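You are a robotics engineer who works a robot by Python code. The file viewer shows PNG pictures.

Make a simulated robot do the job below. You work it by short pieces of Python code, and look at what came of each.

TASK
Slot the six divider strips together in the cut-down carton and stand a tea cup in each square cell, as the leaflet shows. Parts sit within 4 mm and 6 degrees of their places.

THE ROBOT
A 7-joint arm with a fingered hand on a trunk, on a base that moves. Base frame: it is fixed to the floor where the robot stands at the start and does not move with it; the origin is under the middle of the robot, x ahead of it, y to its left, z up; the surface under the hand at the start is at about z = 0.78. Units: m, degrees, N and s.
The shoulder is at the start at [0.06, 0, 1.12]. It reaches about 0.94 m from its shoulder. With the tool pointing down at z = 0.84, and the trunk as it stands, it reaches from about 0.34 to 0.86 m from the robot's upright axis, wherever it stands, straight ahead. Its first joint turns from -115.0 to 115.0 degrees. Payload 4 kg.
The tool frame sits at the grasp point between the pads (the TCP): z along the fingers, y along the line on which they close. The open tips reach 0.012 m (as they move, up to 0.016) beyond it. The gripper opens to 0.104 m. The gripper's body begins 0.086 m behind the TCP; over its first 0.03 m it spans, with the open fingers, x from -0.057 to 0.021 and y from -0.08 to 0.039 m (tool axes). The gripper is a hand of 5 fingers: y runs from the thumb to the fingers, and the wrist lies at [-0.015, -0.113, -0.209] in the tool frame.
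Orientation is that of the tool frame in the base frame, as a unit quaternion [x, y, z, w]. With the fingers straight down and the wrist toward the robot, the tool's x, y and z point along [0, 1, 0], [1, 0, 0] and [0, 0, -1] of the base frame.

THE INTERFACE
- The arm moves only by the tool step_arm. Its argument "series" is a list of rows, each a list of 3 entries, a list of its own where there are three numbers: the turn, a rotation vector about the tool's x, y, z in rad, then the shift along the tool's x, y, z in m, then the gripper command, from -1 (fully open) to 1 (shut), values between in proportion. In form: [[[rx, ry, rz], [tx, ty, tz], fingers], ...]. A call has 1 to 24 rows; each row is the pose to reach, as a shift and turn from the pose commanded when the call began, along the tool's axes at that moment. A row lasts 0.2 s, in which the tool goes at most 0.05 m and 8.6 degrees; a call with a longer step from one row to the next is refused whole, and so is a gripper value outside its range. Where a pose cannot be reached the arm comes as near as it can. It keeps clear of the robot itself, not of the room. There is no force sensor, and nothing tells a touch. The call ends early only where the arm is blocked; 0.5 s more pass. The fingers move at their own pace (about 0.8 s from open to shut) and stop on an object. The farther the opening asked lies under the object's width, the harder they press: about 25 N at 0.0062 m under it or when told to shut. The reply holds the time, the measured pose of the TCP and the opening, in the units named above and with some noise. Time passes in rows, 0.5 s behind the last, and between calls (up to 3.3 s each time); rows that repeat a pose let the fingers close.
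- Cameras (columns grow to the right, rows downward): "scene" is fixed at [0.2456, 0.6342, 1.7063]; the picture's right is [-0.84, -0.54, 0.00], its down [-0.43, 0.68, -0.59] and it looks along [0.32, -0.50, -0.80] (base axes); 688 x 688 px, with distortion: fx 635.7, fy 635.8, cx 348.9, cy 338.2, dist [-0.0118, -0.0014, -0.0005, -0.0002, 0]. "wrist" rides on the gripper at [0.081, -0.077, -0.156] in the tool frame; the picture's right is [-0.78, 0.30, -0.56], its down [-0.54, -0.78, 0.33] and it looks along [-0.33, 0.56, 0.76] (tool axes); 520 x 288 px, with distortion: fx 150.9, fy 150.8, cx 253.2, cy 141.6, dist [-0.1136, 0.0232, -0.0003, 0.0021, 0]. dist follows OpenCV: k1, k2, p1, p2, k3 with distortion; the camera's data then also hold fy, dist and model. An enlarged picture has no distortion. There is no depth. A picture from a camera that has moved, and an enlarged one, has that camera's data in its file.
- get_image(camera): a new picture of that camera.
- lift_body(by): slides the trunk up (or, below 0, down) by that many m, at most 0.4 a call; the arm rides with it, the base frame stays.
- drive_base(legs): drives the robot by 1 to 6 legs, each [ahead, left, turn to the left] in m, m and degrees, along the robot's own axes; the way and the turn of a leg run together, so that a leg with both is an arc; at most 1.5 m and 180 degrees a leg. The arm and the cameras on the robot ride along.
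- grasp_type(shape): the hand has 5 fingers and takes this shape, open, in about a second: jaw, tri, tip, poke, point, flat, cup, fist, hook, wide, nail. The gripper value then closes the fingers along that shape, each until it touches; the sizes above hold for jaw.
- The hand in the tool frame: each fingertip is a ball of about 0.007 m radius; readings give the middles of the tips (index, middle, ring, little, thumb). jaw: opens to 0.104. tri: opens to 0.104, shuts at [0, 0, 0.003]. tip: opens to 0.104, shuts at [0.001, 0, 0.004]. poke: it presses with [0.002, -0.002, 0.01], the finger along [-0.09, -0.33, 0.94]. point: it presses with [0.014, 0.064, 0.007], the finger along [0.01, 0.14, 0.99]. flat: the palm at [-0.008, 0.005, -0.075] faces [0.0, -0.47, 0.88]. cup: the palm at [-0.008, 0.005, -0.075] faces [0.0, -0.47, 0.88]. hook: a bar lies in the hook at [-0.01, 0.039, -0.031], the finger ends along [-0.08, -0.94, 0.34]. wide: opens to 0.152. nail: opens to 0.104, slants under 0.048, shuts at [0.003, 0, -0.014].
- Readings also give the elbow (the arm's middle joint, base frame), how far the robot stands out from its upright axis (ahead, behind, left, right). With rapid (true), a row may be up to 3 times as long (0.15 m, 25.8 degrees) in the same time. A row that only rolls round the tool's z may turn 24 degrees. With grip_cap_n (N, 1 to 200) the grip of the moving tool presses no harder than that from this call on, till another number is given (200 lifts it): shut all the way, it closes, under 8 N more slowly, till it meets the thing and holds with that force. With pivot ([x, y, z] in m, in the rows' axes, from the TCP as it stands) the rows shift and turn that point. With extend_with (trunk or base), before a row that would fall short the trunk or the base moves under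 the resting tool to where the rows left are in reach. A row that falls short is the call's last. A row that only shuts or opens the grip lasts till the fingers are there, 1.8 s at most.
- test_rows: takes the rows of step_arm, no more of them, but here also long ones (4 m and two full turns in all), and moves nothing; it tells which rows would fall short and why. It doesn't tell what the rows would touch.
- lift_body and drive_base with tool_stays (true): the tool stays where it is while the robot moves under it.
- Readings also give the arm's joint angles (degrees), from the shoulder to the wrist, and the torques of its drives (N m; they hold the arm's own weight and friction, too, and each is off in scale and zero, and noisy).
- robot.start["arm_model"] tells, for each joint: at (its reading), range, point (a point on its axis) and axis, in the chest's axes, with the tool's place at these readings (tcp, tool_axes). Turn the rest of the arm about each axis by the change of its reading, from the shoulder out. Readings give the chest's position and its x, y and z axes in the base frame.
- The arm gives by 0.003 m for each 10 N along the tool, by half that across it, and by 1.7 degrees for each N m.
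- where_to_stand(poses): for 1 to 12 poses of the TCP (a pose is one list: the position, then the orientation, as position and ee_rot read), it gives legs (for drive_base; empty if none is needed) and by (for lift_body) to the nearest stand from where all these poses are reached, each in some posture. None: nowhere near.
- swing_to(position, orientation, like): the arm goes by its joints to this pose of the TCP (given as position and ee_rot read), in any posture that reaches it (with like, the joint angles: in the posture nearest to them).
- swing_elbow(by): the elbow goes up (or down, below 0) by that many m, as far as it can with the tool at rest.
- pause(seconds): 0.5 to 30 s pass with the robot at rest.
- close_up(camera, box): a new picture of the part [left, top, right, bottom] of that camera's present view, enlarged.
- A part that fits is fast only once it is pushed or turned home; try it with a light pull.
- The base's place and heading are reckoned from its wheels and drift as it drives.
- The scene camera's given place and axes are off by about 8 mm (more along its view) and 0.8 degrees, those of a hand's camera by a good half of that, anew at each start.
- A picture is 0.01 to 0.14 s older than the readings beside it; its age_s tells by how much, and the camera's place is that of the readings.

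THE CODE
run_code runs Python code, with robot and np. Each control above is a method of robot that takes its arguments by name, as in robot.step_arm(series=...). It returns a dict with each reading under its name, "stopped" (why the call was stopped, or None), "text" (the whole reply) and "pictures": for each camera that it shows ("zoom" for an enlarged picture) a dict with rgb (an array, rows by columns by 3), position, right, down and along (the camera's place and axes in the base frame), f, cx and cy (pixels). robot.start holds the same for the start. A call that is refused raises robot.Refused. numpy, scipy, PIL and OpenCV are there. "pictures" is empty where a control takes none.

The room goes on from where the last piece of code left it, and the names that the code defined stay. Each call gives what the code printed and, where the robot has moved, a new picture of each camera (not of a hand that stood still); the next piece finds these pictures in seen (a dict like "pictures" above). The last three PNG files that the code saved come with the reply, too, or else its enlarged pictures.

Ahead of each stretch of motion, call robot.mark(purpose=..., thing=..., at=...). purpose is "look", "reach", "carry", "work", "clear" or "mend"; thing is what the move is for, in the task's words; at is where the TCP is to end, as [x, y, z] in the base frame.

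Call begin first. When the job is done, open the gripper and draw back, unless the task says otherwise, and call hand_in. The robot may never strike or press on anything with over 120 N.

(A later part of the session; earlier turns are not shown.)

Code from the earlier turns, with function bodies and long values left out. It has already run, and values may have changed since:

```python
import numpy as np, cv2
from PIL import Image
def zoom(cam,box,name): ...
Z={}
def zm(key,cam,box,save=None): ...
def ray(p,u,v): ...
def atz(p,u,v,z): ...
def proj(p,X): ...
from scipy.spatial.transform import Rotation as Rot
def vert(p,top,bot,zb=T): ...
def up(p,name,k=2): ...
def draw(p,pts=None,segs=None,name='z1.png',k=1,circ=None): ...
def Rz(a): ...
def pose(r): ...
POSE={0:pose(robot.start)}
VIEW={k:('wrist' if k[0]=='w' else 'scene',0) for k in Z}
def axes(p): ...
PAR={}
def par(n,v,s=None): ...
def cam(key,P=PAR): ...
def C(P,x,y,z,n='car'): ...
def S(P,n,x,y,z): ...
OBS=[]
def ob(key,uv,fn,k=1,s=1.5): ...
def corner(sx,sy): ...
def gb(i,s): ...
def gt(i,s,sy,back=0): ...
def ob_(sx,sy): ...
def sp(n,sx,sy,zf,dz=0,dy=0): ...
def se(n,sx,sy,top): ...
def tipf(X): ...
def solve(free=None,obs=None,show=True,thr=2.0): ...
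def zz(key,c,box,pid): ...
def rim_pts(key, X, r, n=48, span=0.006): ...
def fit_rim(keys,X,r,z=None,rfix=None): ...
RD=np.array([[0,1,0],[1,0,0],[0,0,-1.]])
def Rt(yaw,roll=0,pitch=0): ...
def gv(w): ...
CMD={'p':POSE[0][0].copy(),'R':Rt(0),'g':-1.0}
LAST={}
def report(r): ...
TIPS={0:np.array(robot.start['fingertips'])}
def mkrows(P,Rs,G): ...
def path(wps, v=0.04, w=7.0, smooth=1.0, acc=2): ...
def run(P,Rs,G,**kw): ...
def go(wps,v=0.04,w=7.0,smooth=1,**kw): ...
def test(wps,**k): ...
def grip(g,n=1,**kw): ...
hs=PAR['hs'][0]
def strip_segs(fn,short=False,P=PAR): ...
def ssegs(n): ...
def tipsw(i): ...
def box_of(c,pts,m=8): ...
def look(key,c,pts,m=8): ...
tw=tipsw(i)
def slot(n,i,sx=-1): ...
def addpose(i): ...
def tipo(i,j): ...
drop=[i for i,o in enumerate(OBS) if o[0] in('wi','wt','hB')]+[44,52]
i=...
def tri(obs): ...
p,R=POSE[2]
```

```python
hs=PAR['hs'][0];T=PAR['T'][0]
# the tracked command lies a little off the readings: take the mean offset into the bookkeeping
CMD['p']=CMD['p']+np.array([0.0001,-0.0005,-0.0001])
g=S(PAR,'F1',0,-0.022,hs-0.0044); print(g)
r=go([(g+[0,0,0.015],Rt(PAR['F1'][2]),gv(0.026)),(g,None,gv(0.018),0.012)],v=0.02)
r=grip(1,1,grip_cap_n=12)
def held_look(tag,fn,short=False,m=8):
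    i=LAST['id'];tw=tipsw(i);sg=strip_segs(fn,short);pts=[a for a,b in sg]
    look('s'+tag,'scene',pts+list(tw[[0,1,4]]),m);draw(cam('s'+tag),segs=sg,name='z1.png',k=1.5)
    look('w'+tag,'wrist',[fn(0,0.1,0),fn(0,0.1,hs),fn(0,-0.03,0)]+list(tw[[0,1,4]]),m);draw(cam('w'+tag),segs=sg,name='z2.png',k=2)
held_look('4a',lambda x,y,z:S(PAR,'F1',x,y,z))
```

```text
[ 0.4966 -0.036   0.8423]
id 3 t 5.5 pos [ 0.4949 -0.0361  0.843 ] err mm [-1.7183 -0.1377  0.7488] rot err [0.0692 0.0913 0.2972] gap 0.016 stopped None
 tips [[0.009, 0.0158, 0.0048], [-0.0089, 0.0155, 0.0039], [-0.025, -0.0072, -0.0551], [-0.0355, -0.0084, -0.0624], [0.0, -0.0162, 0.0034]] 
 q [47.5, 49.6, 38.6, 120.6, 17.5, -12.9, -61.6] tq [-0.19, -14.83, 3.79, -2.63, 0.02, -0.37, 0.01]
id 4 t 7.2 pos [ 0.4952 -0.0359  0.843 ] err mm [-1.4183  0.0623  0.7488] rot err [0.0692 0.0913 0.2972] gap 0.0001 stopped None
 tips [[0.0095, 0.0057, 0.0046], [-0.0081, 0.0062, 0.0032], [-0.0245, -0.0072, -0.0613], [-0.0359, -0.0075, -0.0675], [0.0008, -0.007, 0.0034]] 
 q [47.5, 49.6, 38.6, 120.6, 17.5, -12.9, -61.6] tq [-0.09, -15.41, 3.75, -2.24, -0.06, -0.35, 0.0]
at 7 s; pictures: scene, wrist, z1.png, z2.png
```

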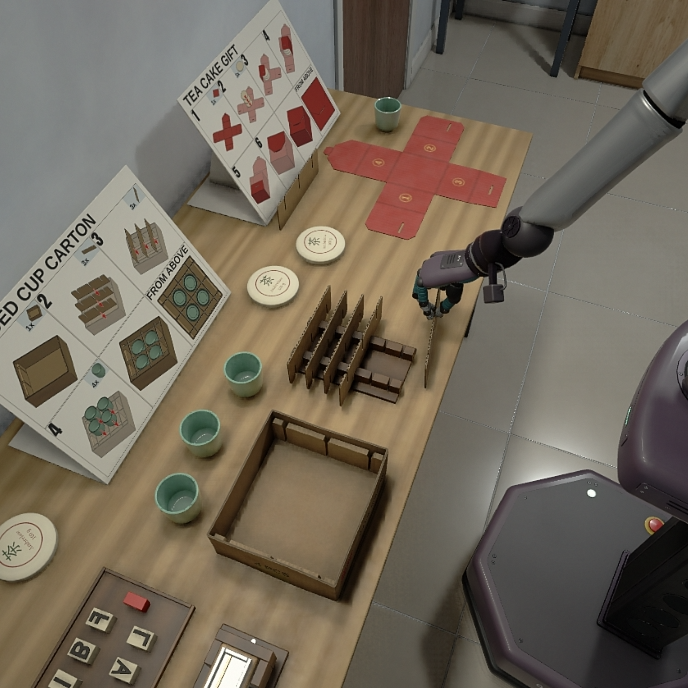

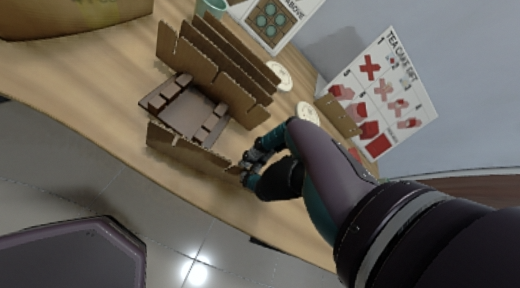

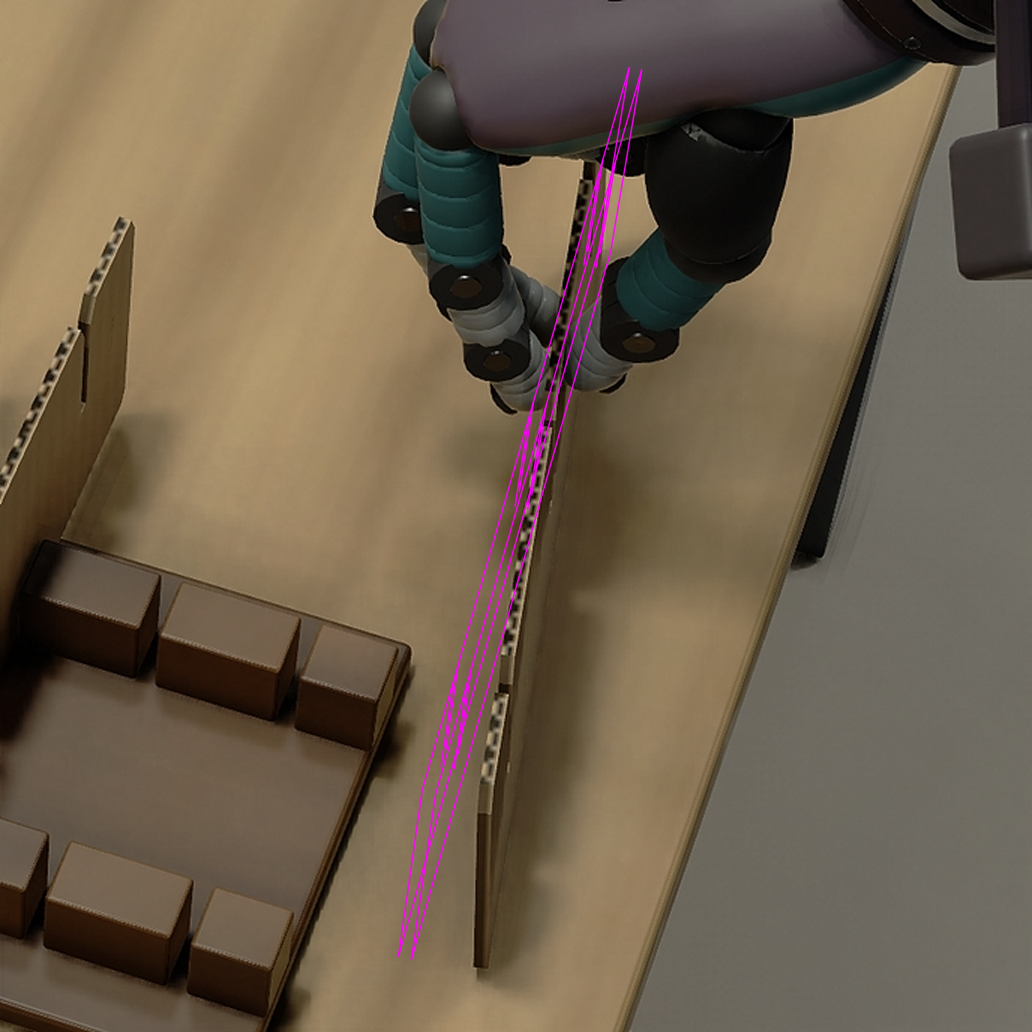

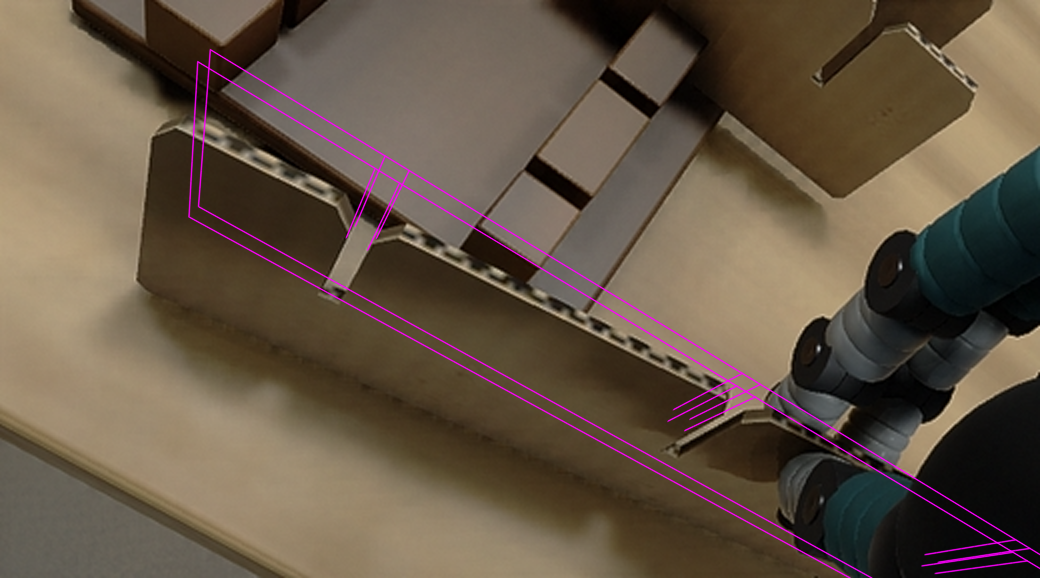

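```python
def HR(h): return Rz(h[3])@Rot.from_euler('xy',h[4:6]).as_matrix()
def Hp(P,x,y,z,n='H'): return P[n][:3]+HR(P[n])@np.array([x,y,z])
def feat(name,short=False,n='H'):
    # names: s+1 s0 s-1 slot ends; e+ e- end of top chamfer; t+ t- top corner; b+ b- bottom corner; suffix f = far (+x) face
    def f(P):
        sx=1 if name.endswith('f') else -1; nm=name.rstrip('f'); x=sx*P['t'][0]/2
        L=(P['L2'] if short else P['L1'])[0]/2; h=P['hs'][0]; c=P['c2'] if short else P['c1']
        if nm[0]=='s': return Hp(P,x,int(nm[1:])*P['pitch'][0],(h-P['sd'][0]) if short else P['sd'][0],n)
        sy=1 if nm[1]=='+' else -1
        if nm[0]=='e': return Hp(P,x,sy*L,h-c[1],n)
        if nm[0]=='t': return Hp(P,x,sy*(L-c[0]),h,n)
        if nm[0]=='b': return Hp(P,x,sy*(L-(P['c1'][0] if short else 0.0007)),0 if short else 0.0007,n)
        if nm[0]=='c': return Hp(P,x,sy*L,P['c1'][1] if short else 0.0015,n)
    return f
def mkobs(lst,short=False,n='H'):
    o=[]
    for key,k,d in lst:
        for nm,uv in d.items(): o.append((key,(np.array(uv[:2],float)+0.5)/k-0.5,feat(nm,short,n),(uv[2] if len(uv)>2 else 2.5)/k))
    return o
def setH(X,R):
    e=Rot.from_matrix(R).as_euler('xyz'); par('H',np.r_[X,e[2],e[0],e[1]],[0.05]*3+[0.5]*3)
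def inhand(i):
    p,R=POSE[i]; return R.T@(PAR['H'][:3]-p),R.T@HR(PAR['H'])
setH(S(PAR,'F1',0,0,0),Rz(PAR['F1'][2]+0.1))
o=mkobs([('w4a',2,{'s+1':(327,297),'s0':(668,454),'e+':(152,141),'t+':(181,127),'c+':(136,281)}),('s4a',1.5,{'e+':(492,814),'e+f':(478,812),'b+':(488,968),'b+f':(475,966)})])
solve(['H'],o); print(np.degrees(PAR['H'][3:]))
IH=inhand(4); print(IH[0],np.degrees(Rot.from_matrix(RD@IH[1]).as_rotvec()))
def toolfor(X,R,IH):
    Rt_=R@IH[1].T; return X-Rt_@IH[0],Rt_
pc,Rc=toolfor(C(PAR,0,0,PAR['cdim'][2]+0.015),Rz(PAR['car'][2]),IH); print(pc,np.degrees(Rot.from_matrix(Rc@RD.T).as_rotvec()))
```

```text
H [ 0.4829 -0.0178  0.782   0.3583  0.0154  0.083 ] +- [0.0006 0.0004 0.0008 0.007  0.0068 0.0074]
rms 0.579488111256287
[20.5275  0.8829  4.7537]
[ 0.0207 -0.0067  0.061 ] [0.6004 4.7206 4.4765]
[0.5036 0.3475 0.936 ] [-0.1252 -4.7587  6.998 ]
at 7 s; pictures: none, as the robot has not moved
```

```python
robot.mark(purpose='carry',thing='first slots-up divider strip, to the middle grooves of the carton',at=(pc-[0,0,0.087]).tolist())
p0=CMD['p'].copy()
wp=[(p0+[0,0,0.05],None,None,0.025),(p0+[0,0.05,0.11],None,None),(pc+[0,-0.05,0.02],Rc,None),(pc,Rc,None,0.025)]
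print(test(wp)); r=go(wp,v=0.04)
def predictH(IH):
    p,R=POSE[LAST['id']]; setH(p+R@IH[0],R@IH[1])
def Hf(x,y,z): return Hp(PAR,x,y,z)
def carton_segs(P=PAR):
    a,b,h=P['cdim'];sg=[];c=[C(P,a,b,h),C(P,-a,b,h),C(P,-a,-b,h),C(P,a,-b,h)]
    sg+=[(c[i],c[(i+1)%4]) for i in range(4)]
    for sy in(-1,1):
        for i in(-1,0,1):
            for s_ in(-1,1):
                sg.append((gt(i,s_,sy)(P),gt(i,s_,sy,1)(P)))
                x=i*P['pitch'][0]+s_*P['g'][0]/2;y=sy*(b-P['dl'][0]); sg.append((C(P,x,y,P['fz'][0]),C(P,x,y,P['hl'][0]-0.006)))
    return sg
predictH(IH)
pts=[Hf(0,y,z) for y in(-0.1,0.1) for z in(0,hs)]
look('s5a','scene',pts,10);draw(cam('s5a'),pts=np.array(pts),name='z1.png',k=1.5)
look('w5a','wrist',[Hf(0,0.1,0),Hf(0,0.1,hs),Hf(0,-0.01,0),Hf(0,-0.01,hs),C(PAR,0,0.1,0.03)],8);draw(cam('w5a'),name='z2.png',k=2)
look('w5b','wrist',[C(PAR,-0.09,0.1,0.076),C(PAR,0.09,0.1,0.076),C(PAR,-0.09,0.1,0),C(PAR,0.09,0.1,0)],5);draw(cam('w5b'),segs=carton_segs(),name='z3.png',k=2)
```

```text
every row is in reach
fingertips at the last pose, as now bent (base frame): [[0.507, 0.357, 0.932], [0.51, 0.34, 0.932], [0.494, 0.321, 0.996], [0.495, 0.311, 1.002], [0.496, 0.346, 0.932]]
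id 5 t 11.5 pos [0.5019 0.3486 0.9357] err mm [-1.7215  1.0591 -0.2764] rot err [-0.1215  0.1302 -0.1121] gap 0.0001 stopped None
 tips [[0.0091, 0.0026, 0.0026], [-0.0085, 0.002, 0.002], [-0.0252, -0.0051, -0.0652], [-0.0373, -0.0057, -0.0706], [-0.0002, -0.0026, 0.0022]] 
 q [-49.2, 37.7, -5.2, 100.7, 108.4, -23.1, -77.7] tq [-0.38, -18.2, -1.22, -5.75, -0.37, -0.08, 0.03]
at 11 s; pictures: scene, wrist, z1.png, z2.png, z3.png
```

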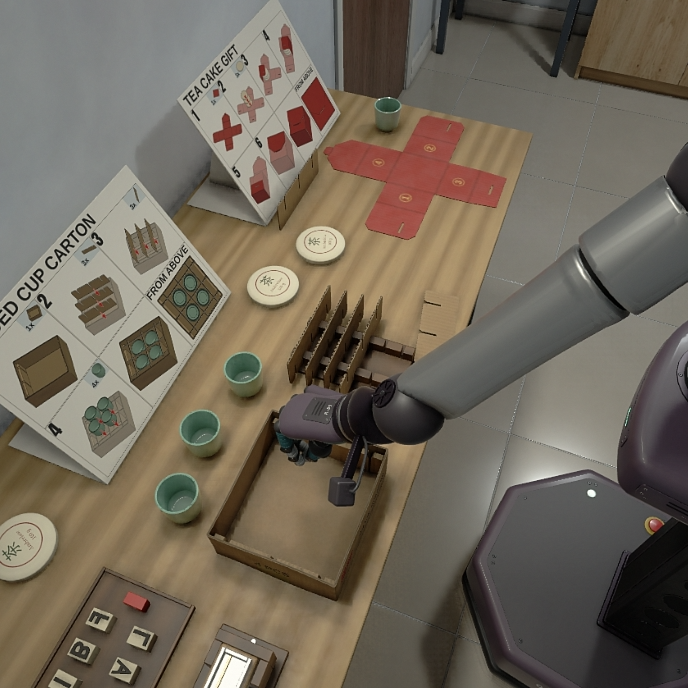

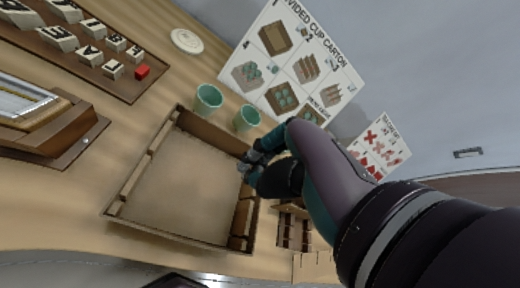

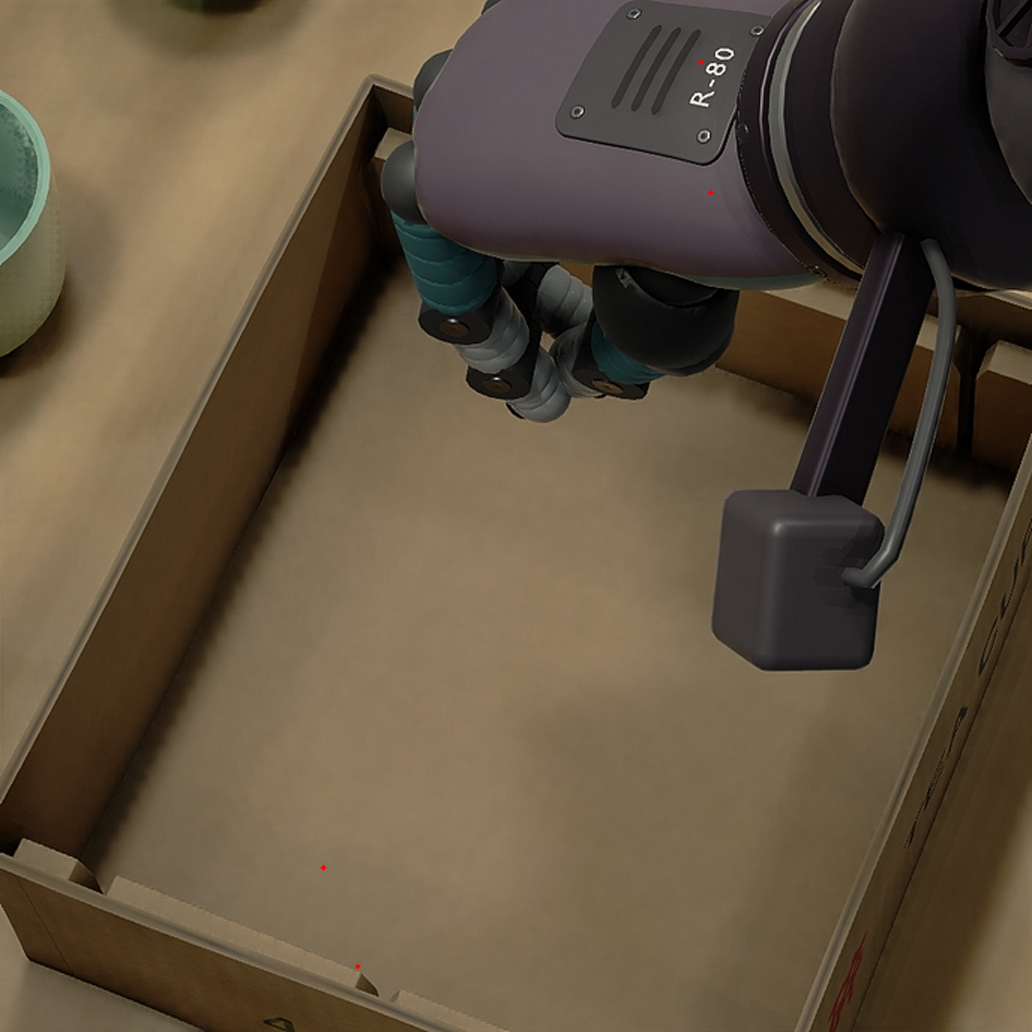

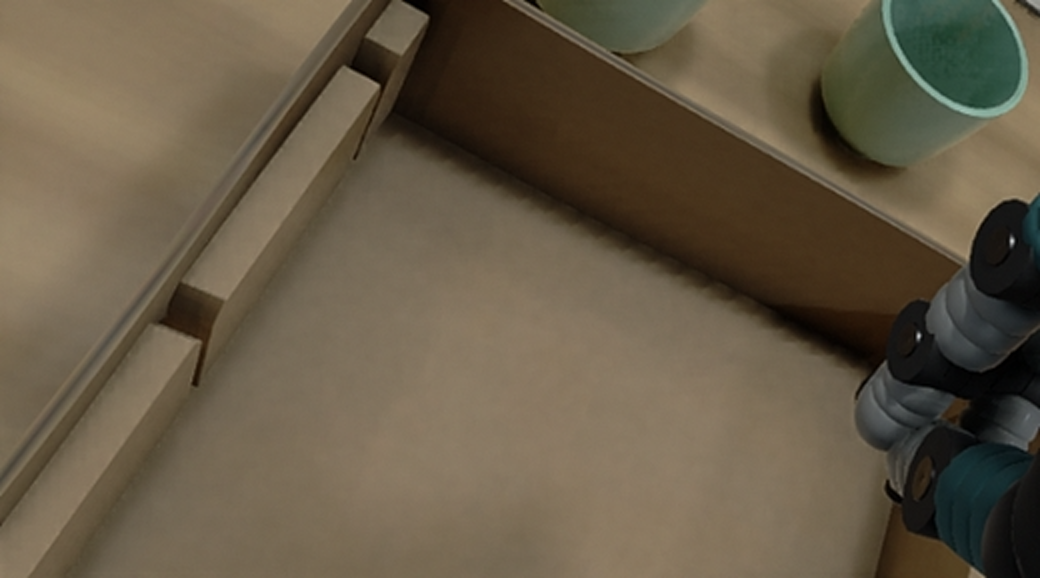

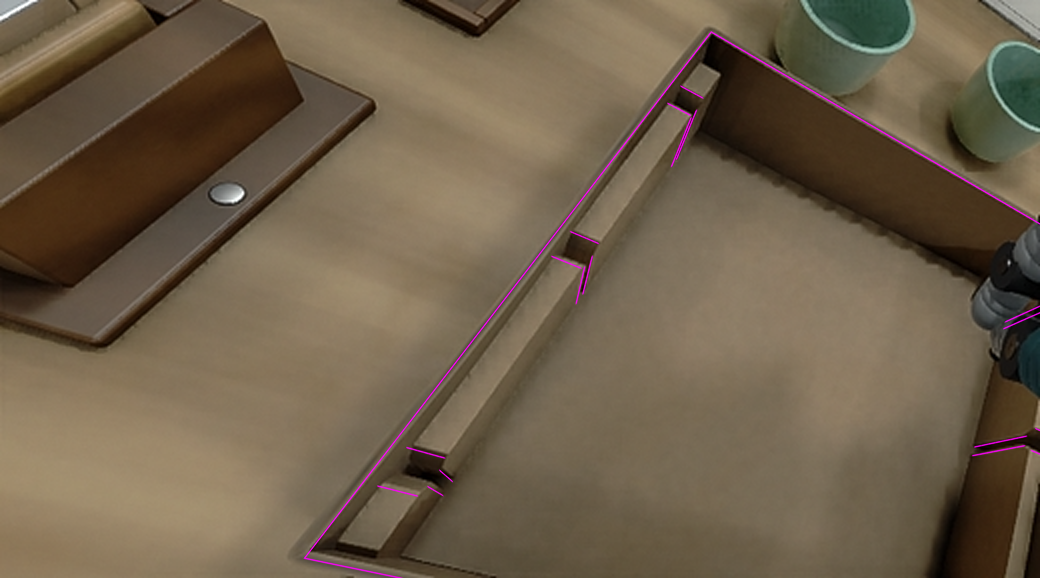

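```python
zz('s5b','scene',[390,275,490,375],5);draw(cam('s5b'),name='z1.png',k=1.5)
zz('w5c','wrist',[265,225,350,288],5);draw(cam('w5c'),name='z2.png',k=2)
print(LAST['r']['text'])
```

```text
clock: 11.5
position: [0.5019, 0.3486, 0.9357]
ee_rot: [0.663, 0.748, 0.027, 0.03]
finger_gap: 0.0001
shape: tri
fingertips: [[0.0091, 0.0026, 0.0026], [-0.0085, 0.002, 0.002], [-0.0252, -0.0051, -0.0652], [-0.0373, -0.0057, -0.0706], [-0.0002, -0.0026, 0.0022]]
joint angles: [-49.2, 37.7, -5.2, 100.7, 108.4, -23.1, -77.7]
joint torques: [-0.38, -18.2, -1.22, -5.75, -0.37, -0.08, 0.03]
elbow: [0.2024, 0.1611, 1.397]
joints allow a turn about the tool's z of: [310.0, -210.0]
trunk travel left (down, up): [-0.7, 0.29]
robot x, y, heading: [0.0012, 0.0007, -0.3]
stands out: [0.548, 0.276, 0.377, 0.276]
chest position: [0.0006, 0.0014, 1.1201]
chest axes: [[1.0, 0.0, -0.0012], [0.0, 1.0, -0.0018], [0.0012, 0.0018, 1.0]]
at 11 s; pictures: z1.png, z2.png
```

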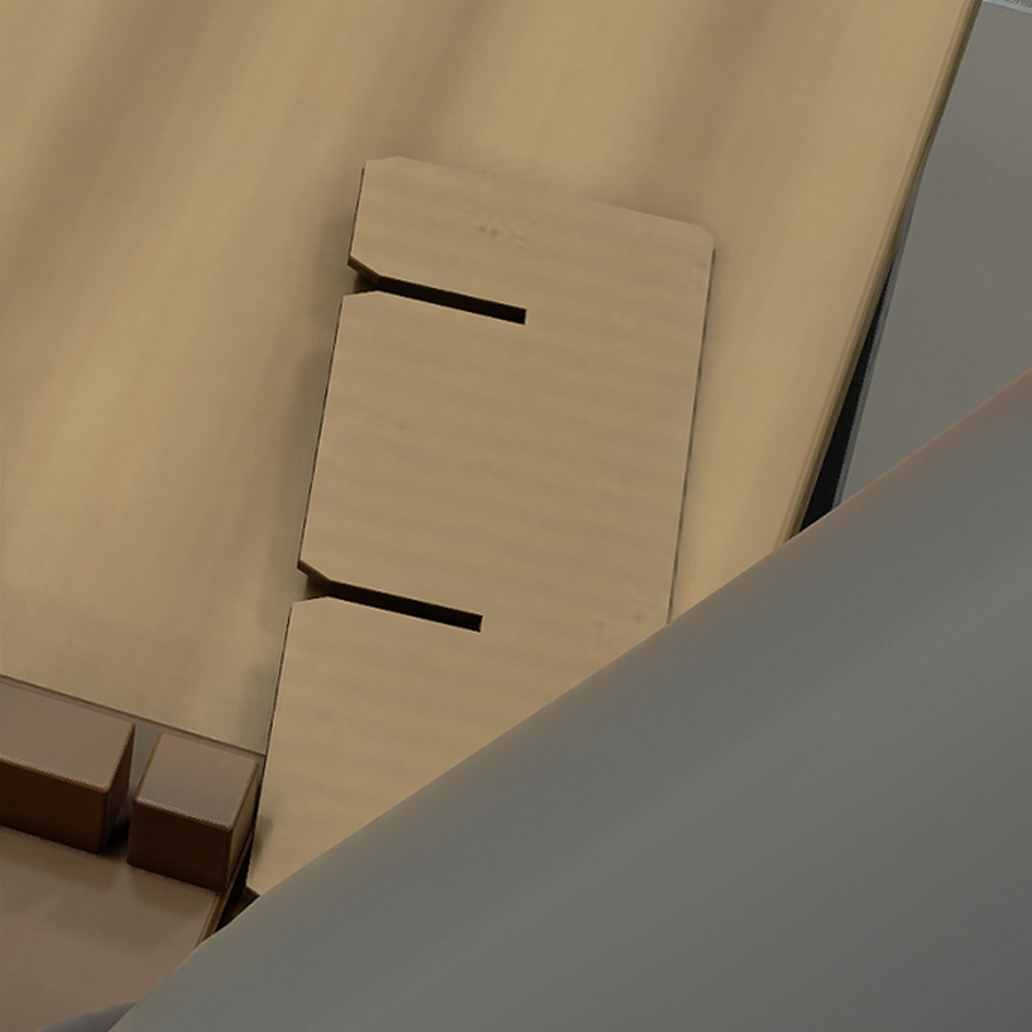

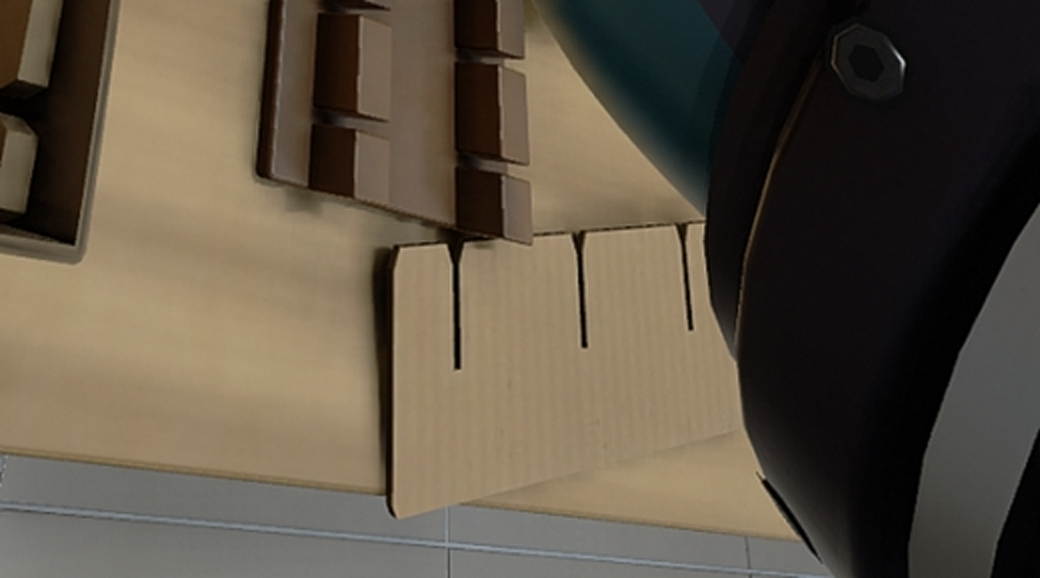

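```python
addpose(5)
for uv,a in [((381,87),(1,-1,1)),((344,65),(1,-1,1,1)),((402,55),(1,1,1)),((365,35),(1,1,1,1)),((222,299),(0,1,1)),((180,284),(0,1,1,1)),((201,340),(0,-1,1)),((151,324),(0,-1,1,1))]: ob('w5a',uv,gt(*a),2,3)
for uv,a in [((446,456),(-1,1,1)),((412,447),(-1,1,1,1)),((418,492),(-1,-1,1)),((380,484),(-1,-1,1,1))]: ob('w5b',uv,gt(*a),2,2.5)
ob('w5b',(712,36),corner(1,1),2,2.5);ob('w5b',(309,554),corner(-1,1),2,2.5);ob('w5c',(77,245),corner(-1,-1),2,3)
Hsave=PAR.pop('H')
solve()
par('H',[0.46,-0.03,0.786,0.4,0,1.5],[0.1]*3+[1,1,1])
oF=mkobs([('s5b',1.5,{'s-1':(525.5,317),'s0':(481.5,623),'t-':(365,161),'e-':(402,156),'b-':(710,229,5)}),('w5c',2,{'s+1':(457,369),'s0':(584,348),'s-1':(690,330),'t+':(400,247),'e+':(393,271),'b+':(396,518,4)})])
def HR(h): return Rz(h[3])@Rot.from_euler('x',h[4]).as_matrix()@Rot.from_euler('y',h[5]).as_matrix()
def setH(X,R):
    e=Rot.from_matrix(R).as_euler('ZXY'); par('H',np.r_[X,e],[0.05]*3+[0.5]*3)
solve(['H'],oF);print(np.degrees(PAR['H'][3:]))
T=PAR['T'][0];hs=PAR['hs'][0]
for y in(0.1015,0,-0.1015): print(Hf(-0.0015,y,0),Hf(-0.0015,y,hs))
F1flat=PAR['H'].copy()
print('edge',atz(cam('w5c'),0,225,T),atz(cam('w5c'),190,246,T),atz(cam('w5c'),400,270,T),atz(cam('s5b'),650,0,T),atz(cam('s5b'),530,350,T))
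print('rack corners',atz(cam('w2'),64,127,T+0.008),atz(cam('w2'),290,182,T+0.008))
```

```text
sc_t [-0.0001 -0.0043  0.0126] +- [0.002  0.0021 0.0024]
sc_r [ 0.0074 -0.002   0.0007] +- [0.002  0.0018 0.0021]
wc_t [-0.0021  0.004  -0.0037] +- [0.0009 0.0009 0.0013]
wc_r [ 0.0011 -0.0005  0.0033] +- [0.0031 0.003  0.0026]
T [0.7832] +- [0.0013]
car [0.5001 0.3672 0.1987] +- [0.001  0.0009 0.0021]
cdim [0.0925 0.1029 0.0762] +- [0.0003 0.0003 0.001 ]
fz [0.0038] +- [0.0007]
wall [0.0026] +- [0.0004]
pitch [0.0711] +- [0.0002]
g [0.0044] +- [0.0002]
ch [0.0027] +- [0.0001]
dl [0.0089] +- [0.0002]
hl [0.057] +- [0.0007]
L1 [0.2031] +- [0.0006]
L2 [0.1829] +- [0.0007]
hs [0.0636] +- [0.0007]
t [0.0028] +- [0.0002]
rz [0.0081] +- [0.0006]
R1 [ 0.6637  0.1078  0.1957 -0.0027] +- [0.002  0.001  0.0038 0.0299]
R2 [ 0.6322  0.1015  0.1966 -0.0021] +- [0.002  0.001  0.0036 0.0298]
R3 [ 0.602   0.0931  0.1973 -0.002 ] +- [0.002  0.001  0.0035 0.0298]
R4 [0.5695 0.0889 0.1972 0.0011] +- [0.0008 0.0009 0.0028 0.0058]
F1 [ 0.4905 -0.0148  0.2727  0.0026] +- [0.0009 0.0009 0.0035 0.0064]
c1 [0.0032 0.0057] +- [0.0004 0.0006]
c2 [0.0018 0.0028] +- [0.0008 0.0007]
F2 [ 0.9063 -0.2005  0.194  -0.0002] +- [0.0015 0.0017 0.004  0.002 ]
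sd [0.0309] +- [0.0006]
dp0 [-0.     -0.0001 -0.0001 -0.0016  0.0007 -0.001 ] +- [0.0004 0.0004 0.0004 0.0025 0.0022 0.0019]
dp2 [ 0.0001  0.0001 -0.      0.0012  0.     -0.0004] +- [0.0005 0.0005 0.0004 0.0025 0.0023 0.002 ]
dp5 [-0.      0.      0.0001  0.0005 -0.0003  0.0005] +- [0.0005 0.0005 0.0004 0.0025 0.0025 0.0021]
rms 0.758190189394106
   0 cA [135.  82.] [-0.7545  4.3178]
   1 cB [545. 226.] [-5.7358  4.6817]
   3 cD [373. 495.] [ 0.6591 -4.988 ]
   21 cA [581. 288.] [ 1.4302 -3.4606]
   25 cB [124. 135.] [ 0.4302 -3.3606]
   114 w2c [371.25 255.25] [-2.0076  5.0279]
H [ 0.4558 -0.0448  0.7785  0.3727 -0.0083  1.4522] +- [0.0004 0.0013 0.0015 0.0032 0.0046 0.0172]
rms 0.9320219194315275
   10 w5c [197.75 258.75] [-0.292  -5.6523]
[21.3549 -0.4758 83.2068]
[0.4186 0.0497 0.7791] [0.4774 0.0728 0.7866]
[ 0.4556 -0.0448  0.7799] [ 0.5144 -0.0218  0.7875]
[ 0.4925 -0.1393  0.7808] [ 0.5513 -0.1163  0.7883]
edge [0.3933 0.1969 0.7832] [0.4207 0.0615 0.7832] [ 0.4671 -0.1696  0.7832] [ 0.4737 -0.2144  0.7832] [ 0.4469 -0.083   0.7832]
rack corners [0.4752 0.1305 0.7912] [0.499  0.0165 0.7912]
at 11 s; pictures: none, as the robot has not moved
```

```python
P_,R_,G_=path([(CMD['p']+[0,0,0.05],None,None,0.025),(CMD['p']+[0,0.3,0.1],None,None)])
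print([repr(float(g)) for g in G_])
i=5;tw=tipsw(i)
look('w5d','wrist',list(tw[[0,1,4]]),22);draw(cam('w5d'),circ=[(t,0.007) for t in tw[[0,1,4]]],name='z1.png',k=2)
look('s5d','scene',list(tw[[0,1,4]]),28);draw(cam('s5d'),circ=[(t,0.007) for t in tw[[0,1,4]]],name='z2.png',k=1.3)
tw=tipsw(4)
p=dict(cam('s4a')); draw(p,circ=[(t,0.007) for t in tw[[0,1,4]]],name='tmp.png',k=4)
im=Image.open('tmp.png').crop((1100,550,1950,1300)); im.save('z3.png')
sc=Z['_'] if VIEW['_'][0]=='scene' else None
Z['sc0']=robot.start['pictures']['scene'];VIEW['sc0']=('scene',0)
for uv in [(365,228),(415,240),(426,212),(505,178),(497,208),(273,287),(320,245)]: print(uv,atz(cam('sc0'),*uv,T+0.002))
```

```text
['1.0', '1.0', '1.0', '1.0', '1.0', '1.0', '1.0', '1.0', '1.0', '1.0', '1.0', '1.0']
(365, 228) [ 0.7396 -0.199   0.7852]
(415, 240) [ 0.6347 -0.2238  0.7852]
(426, 212) [ 0.6551 -0.309   0.7852]
(505, 178) [ 0.5585 -0.4992  0.7852]
(497, 208) [ 0.5328 -0.4006  0.7852]
(273, 287) [0.8055 0.0332 0.7852]
(320, 245) [ 0.7915 -0.1084  0.7852]
at 11 s; pictures: z1.png, z2.png, z3.png
```

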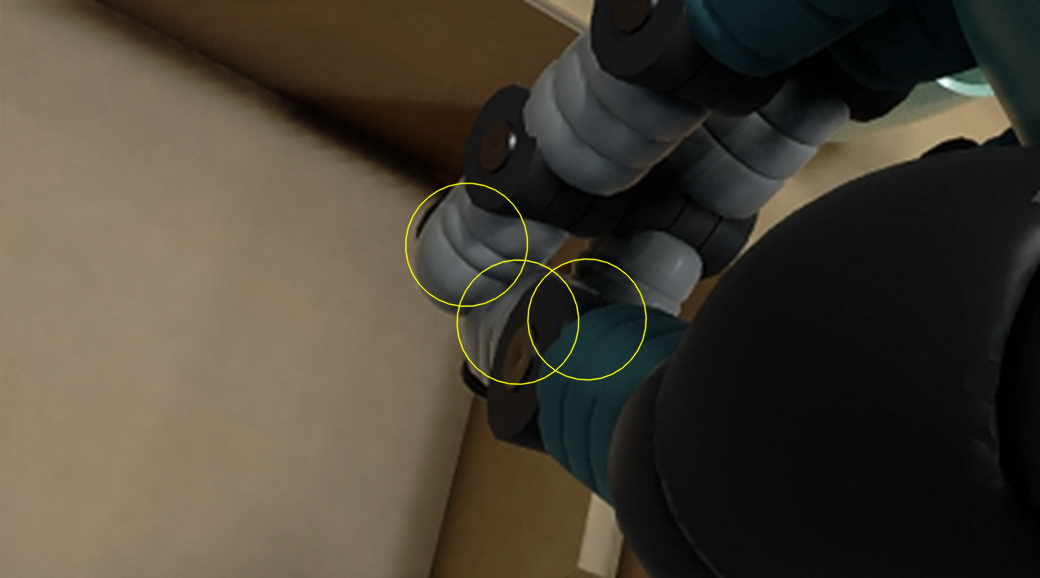

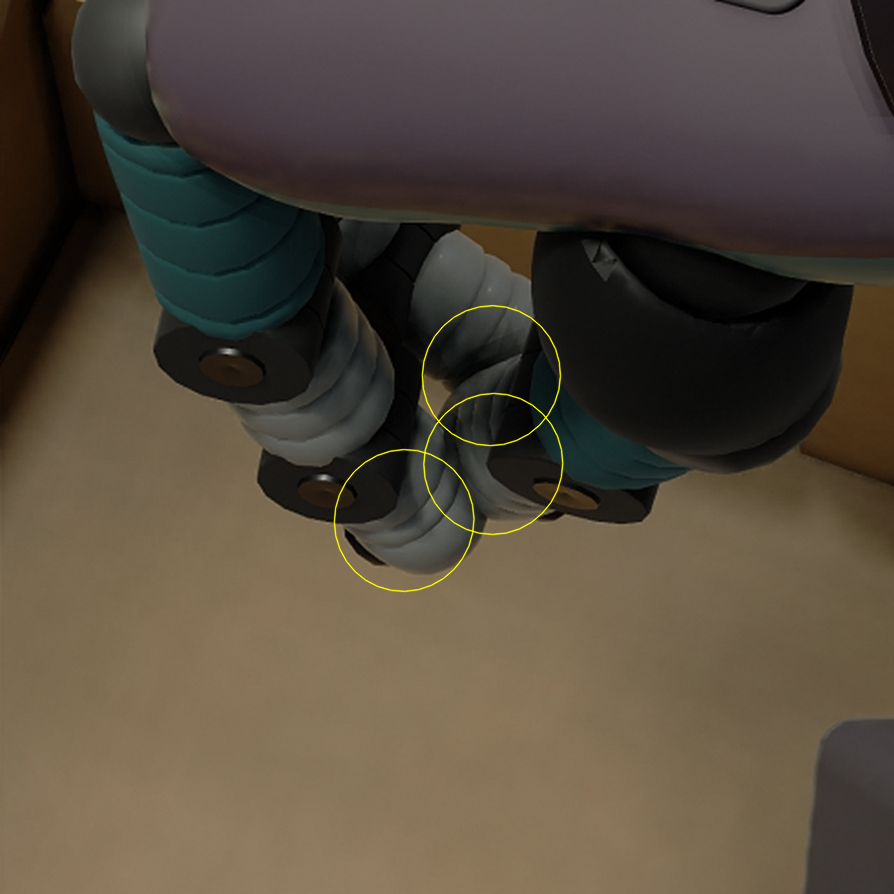

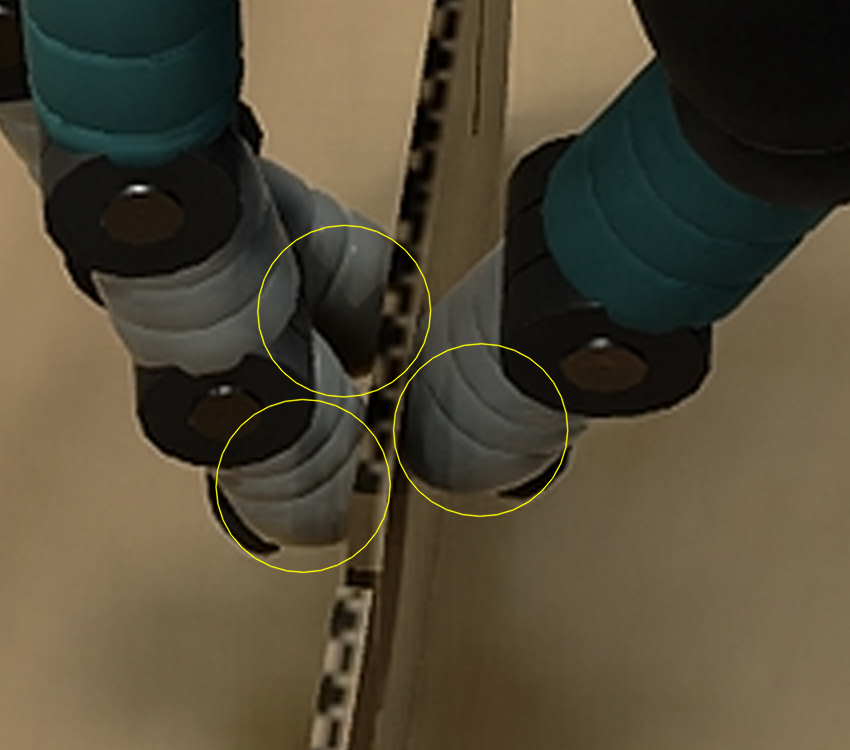

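```python
p,R=POSE[4]
def c4(u,v): return (u+1100,v+550)
for n,a,b in [('DIP',c4(225,412),(812,357)),('PIP',c4(141,215),(892,270)),('thumb IP',c4(603,367),(815,508))]:
    X,e=tri([('s4a',a,4),('w4a',b,2)]);print(n,R.T@(X-p),e)
def onplane(key,uv,k,i,x):
    p,R=POSE[i];o,d=ray(cam(key),*((np.array(uv)+0.5)/k-0.5));o=R.T@(o-p);d=R.T@d;return o+d*(x-o[0])/d[0]
for x in(-0.004,0,0.004):
    print('mid PIP closed',onplane('s4a',(408,218),1.5,4,x),'open .03',onplane('s2a',(343,97),1.5,2,x),'full',onplane('hB',(82,110),1,0,x),'DIP',onplane('hB',(68,200),1,0,x))
print('index full',onplane('hB',(116,222),1,0,0.015),onplane('hB',(80,279),1,0,0.013),'thumb',onplane('hB',(551,453),1,0,0.009))
p,R=POSE[5]
for n,a,b in [('DIP',(324,491),(497,150)),('PIP',(231,368),(632,12)),('thumb IP',(566,492),(517,360))]:
    X,e=tri([('s5d',a,1.3),('w5d',b,2)]);print(n,R.T@(X-p),e)
X,e=tri([('s5d',(418,513),1.3),('w5d',(474,257),2)]);print('index tip',R.T@(X-p),e,TIPS[5][0])
p,R=POSE[4];X,e=tri([('s4a',c4(300,468),4),('w4a',(803,393),2)]);print('index tip',R.T@(X-p),e,TIPS[4][0])
```

```text
DIP [ 0.0124  0.0125 -0.0059] 2.8674028544030617e-05
PIP [ 0.0155  0.0211 -0.0322] 0.00032600299704226905
thumb IP [ 0.0036 -0.016  -0.011 ] 1.8648605510874173e-05
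mid PIP closed [-0.004   0.0373 -0.0263] open .03 [-0.004   0.0491 -0.0289] full [-0.004   0.0637 -0.0417] DIP [-0.004   0.0655 -0.0138]
mid PIP closed [ 0.      0.0368 -0.0311] open .03 [ 0.      0.0485 -0.0334] full [ 0.      0.0616 -0.0463] DIP [ 0.      0.0634 -0.0186]
mid PIP closed [ 0.004   0.0363 -0.0358] open .03 [ 0.004   0.0479 -0.0379] full [ 0.004   0.0595 -0.0509] DIP [ 0.004   0.0614 -0.0233]
index full [ 0.015   0.0443 -0.0364] [ 0.013   0.0526 -0.0124] thumb [ 0.009  -0.0538 -0.0194]
DIP [ 0.0145  0.0087 -0.009 ] 0.0001704859005431917
PIP [ 0.0159  0.0179 -0.0323] 0.0001449598925580137
thumb IP [ 0.0056 -0.0133 -0.0136] 0.0003947571748513172
index tip [0.0078 0.0016 0.0024] 0.00010288828506375264 [0.0091 0.0026 0.0026]
index tip [0.0101 0.0067 0.0001] 0.0013463909618360976 [0.0095 0.0057 0.0046]
at 11 s; pictures: none, as the robot has not moved
```

```python
del PAR['H']
g=S(PAR,'R4',0,-0.016,hs-0.016); yaw=PAR['R4'][2]; print(g)
robot.mark(purpose='reach',thing='slots-up divider strip in the rack',at=g.tolist())
r=robot.grasp_type(shape='tip'); CMD['g']=-1.0; report(r)
wp=[(g+[0,0.02,0.075],Rt(yaw),gv(0.014)),(g+[0,0,0.034],None,None,0.02)]
r=go(wp,v=0.04)
i=LAST['id'];tw=tipsw(i)
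look('s7a','scene',list(tw[[0,4]]),30);draw(cam('s7a'),circ=[(t,0.007) for t in tw[[0,4]]],segs=ssegs('R4'),name='z1.png',k=1.3)
look('w7a','wrist',list(tw[[0,4]])+[S(PAR,'R4',0,0.1,0),S(PAR,'R4',0,0.1,hs)],10);draw(cam('w7a'),circ=[(t,0.007) for t in tw[[0,4]]],segs=ssegs('R4'),name='z2.png',k=2)
```

```text
[0.5727 0.0732 0.8389]
id 6 t 12.4 pos [0.5019 0.3484 0.9358] err mm [-1.7215  0.8591 -0.1764] rot err [-0.1215  0.1302 -0.1121] gap 0.0945 stopped None
 tips [[0.0022, 0.0547, 0.0033], [-0.0092, -0.0051, -0.0459], [-0.0246, -0.0062, -0.0585], [-0.037, -0.0071, -0.0658], [0.0, -0.0559, 0.0031]] 
 q [-49.2, 37.7, -5.2, 100.7, 108.4, -23.1, -77.7] tq [0.15, -17.67, -0.81, -5.93, -0.26, -0.17, 0.0]
id 7 t 15.5 pos [0.5705 0.0729 0.8729] err mm [-2.186  -0.3305 -0.0145] rot err [-0.0727 -0.0886  0.1456] gap 0.0144 stopped None
 tips [[0.0014, 0.0107, 0.0029], [-0.0085, -0.0032, -0.0476], [-0.0251, -0.0071, -0.0556], [-0.0355, -0.009, -0.0618], [0.0008, -0.0137, 0.0026]] 
 q [12.0, 42.7, 21.1, 109.3, 43.7, -9.8, -57.8] tq [0.18, -16.53, 2.5, -4.94, -0.08, -0.46, -0.05]
at 16 s; pictures: scene, wrist, z1.png, z2.png
```

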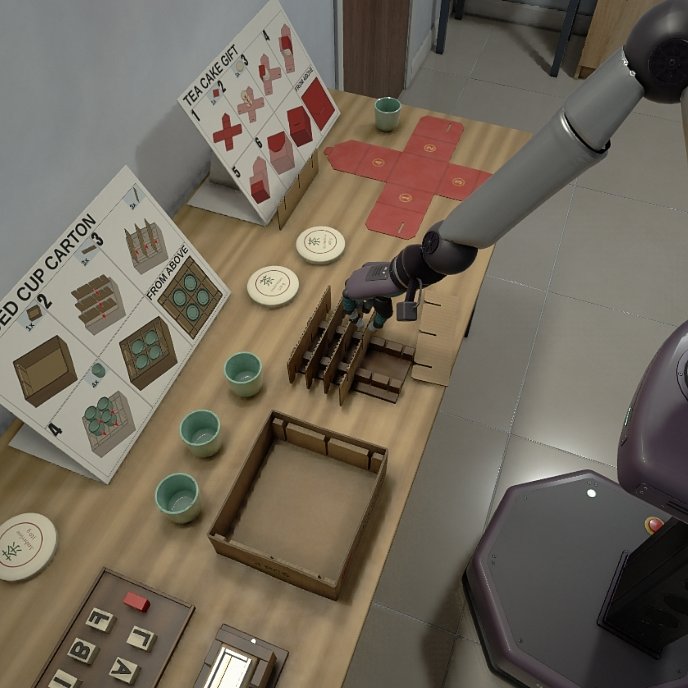

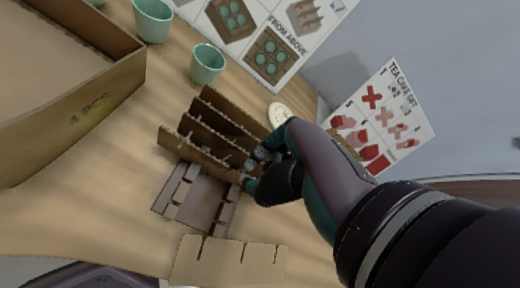

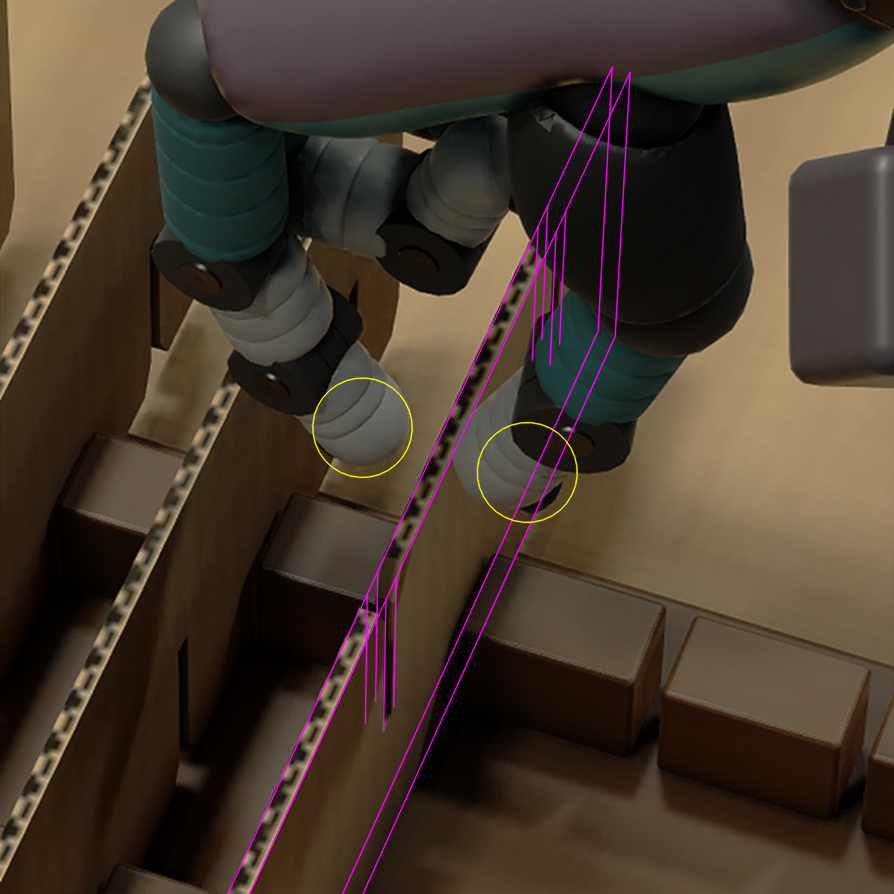

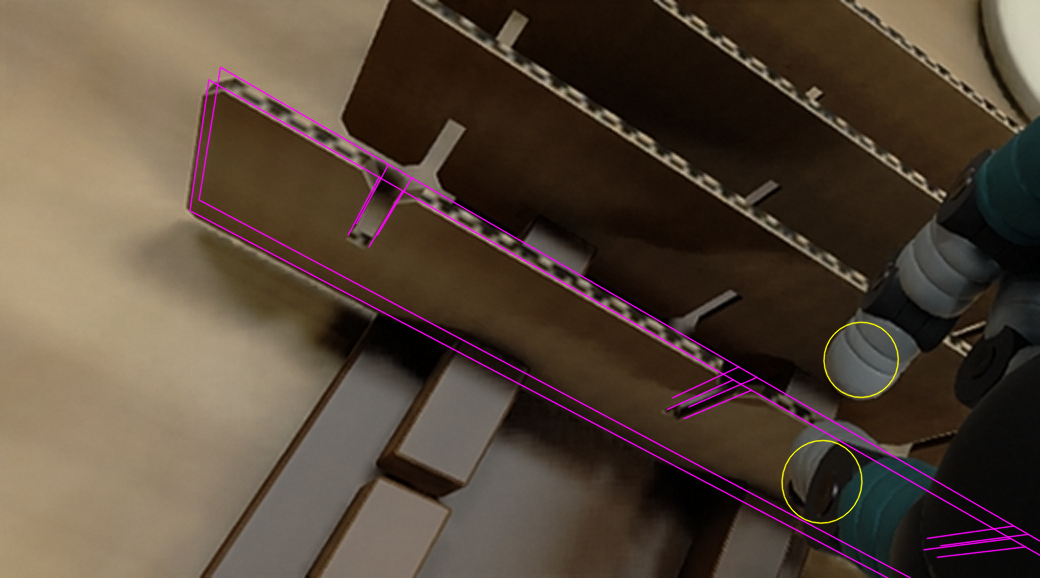

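```python
for k in range(2):
    r=robot.get_image(camera='wrist'); print({a:b for a,b in r.items() if a not in('pictures',)})
look('s7b','scene',list(tw[[0,4]]),25);draw(cam('s7b'),name='z1.png',k=1.3)
look('w7b','wrist',list(tw[[0,4]]),22);draw(cam('w7b'),name='z2.png',k=2)
look('w7c','wrist',[np.array([0.4186,0.05,T]),np.array([0.4774,0.073,T]),np.array([0.4925,-0.139,T]),np.array([0.551,-0.116,T])],5);draw(cam('w7c'),name='z3.png',k=2)
zz('s7c','scene',[390,275,505,395],7)
```

```text
{'stopped': None, 'text': 'taken', 'taken': ''}
{'stopped': None, 'text': 'taken', 'taken': ''}
at 16 s; pictures: z1.png, z2.png, z3.png
```

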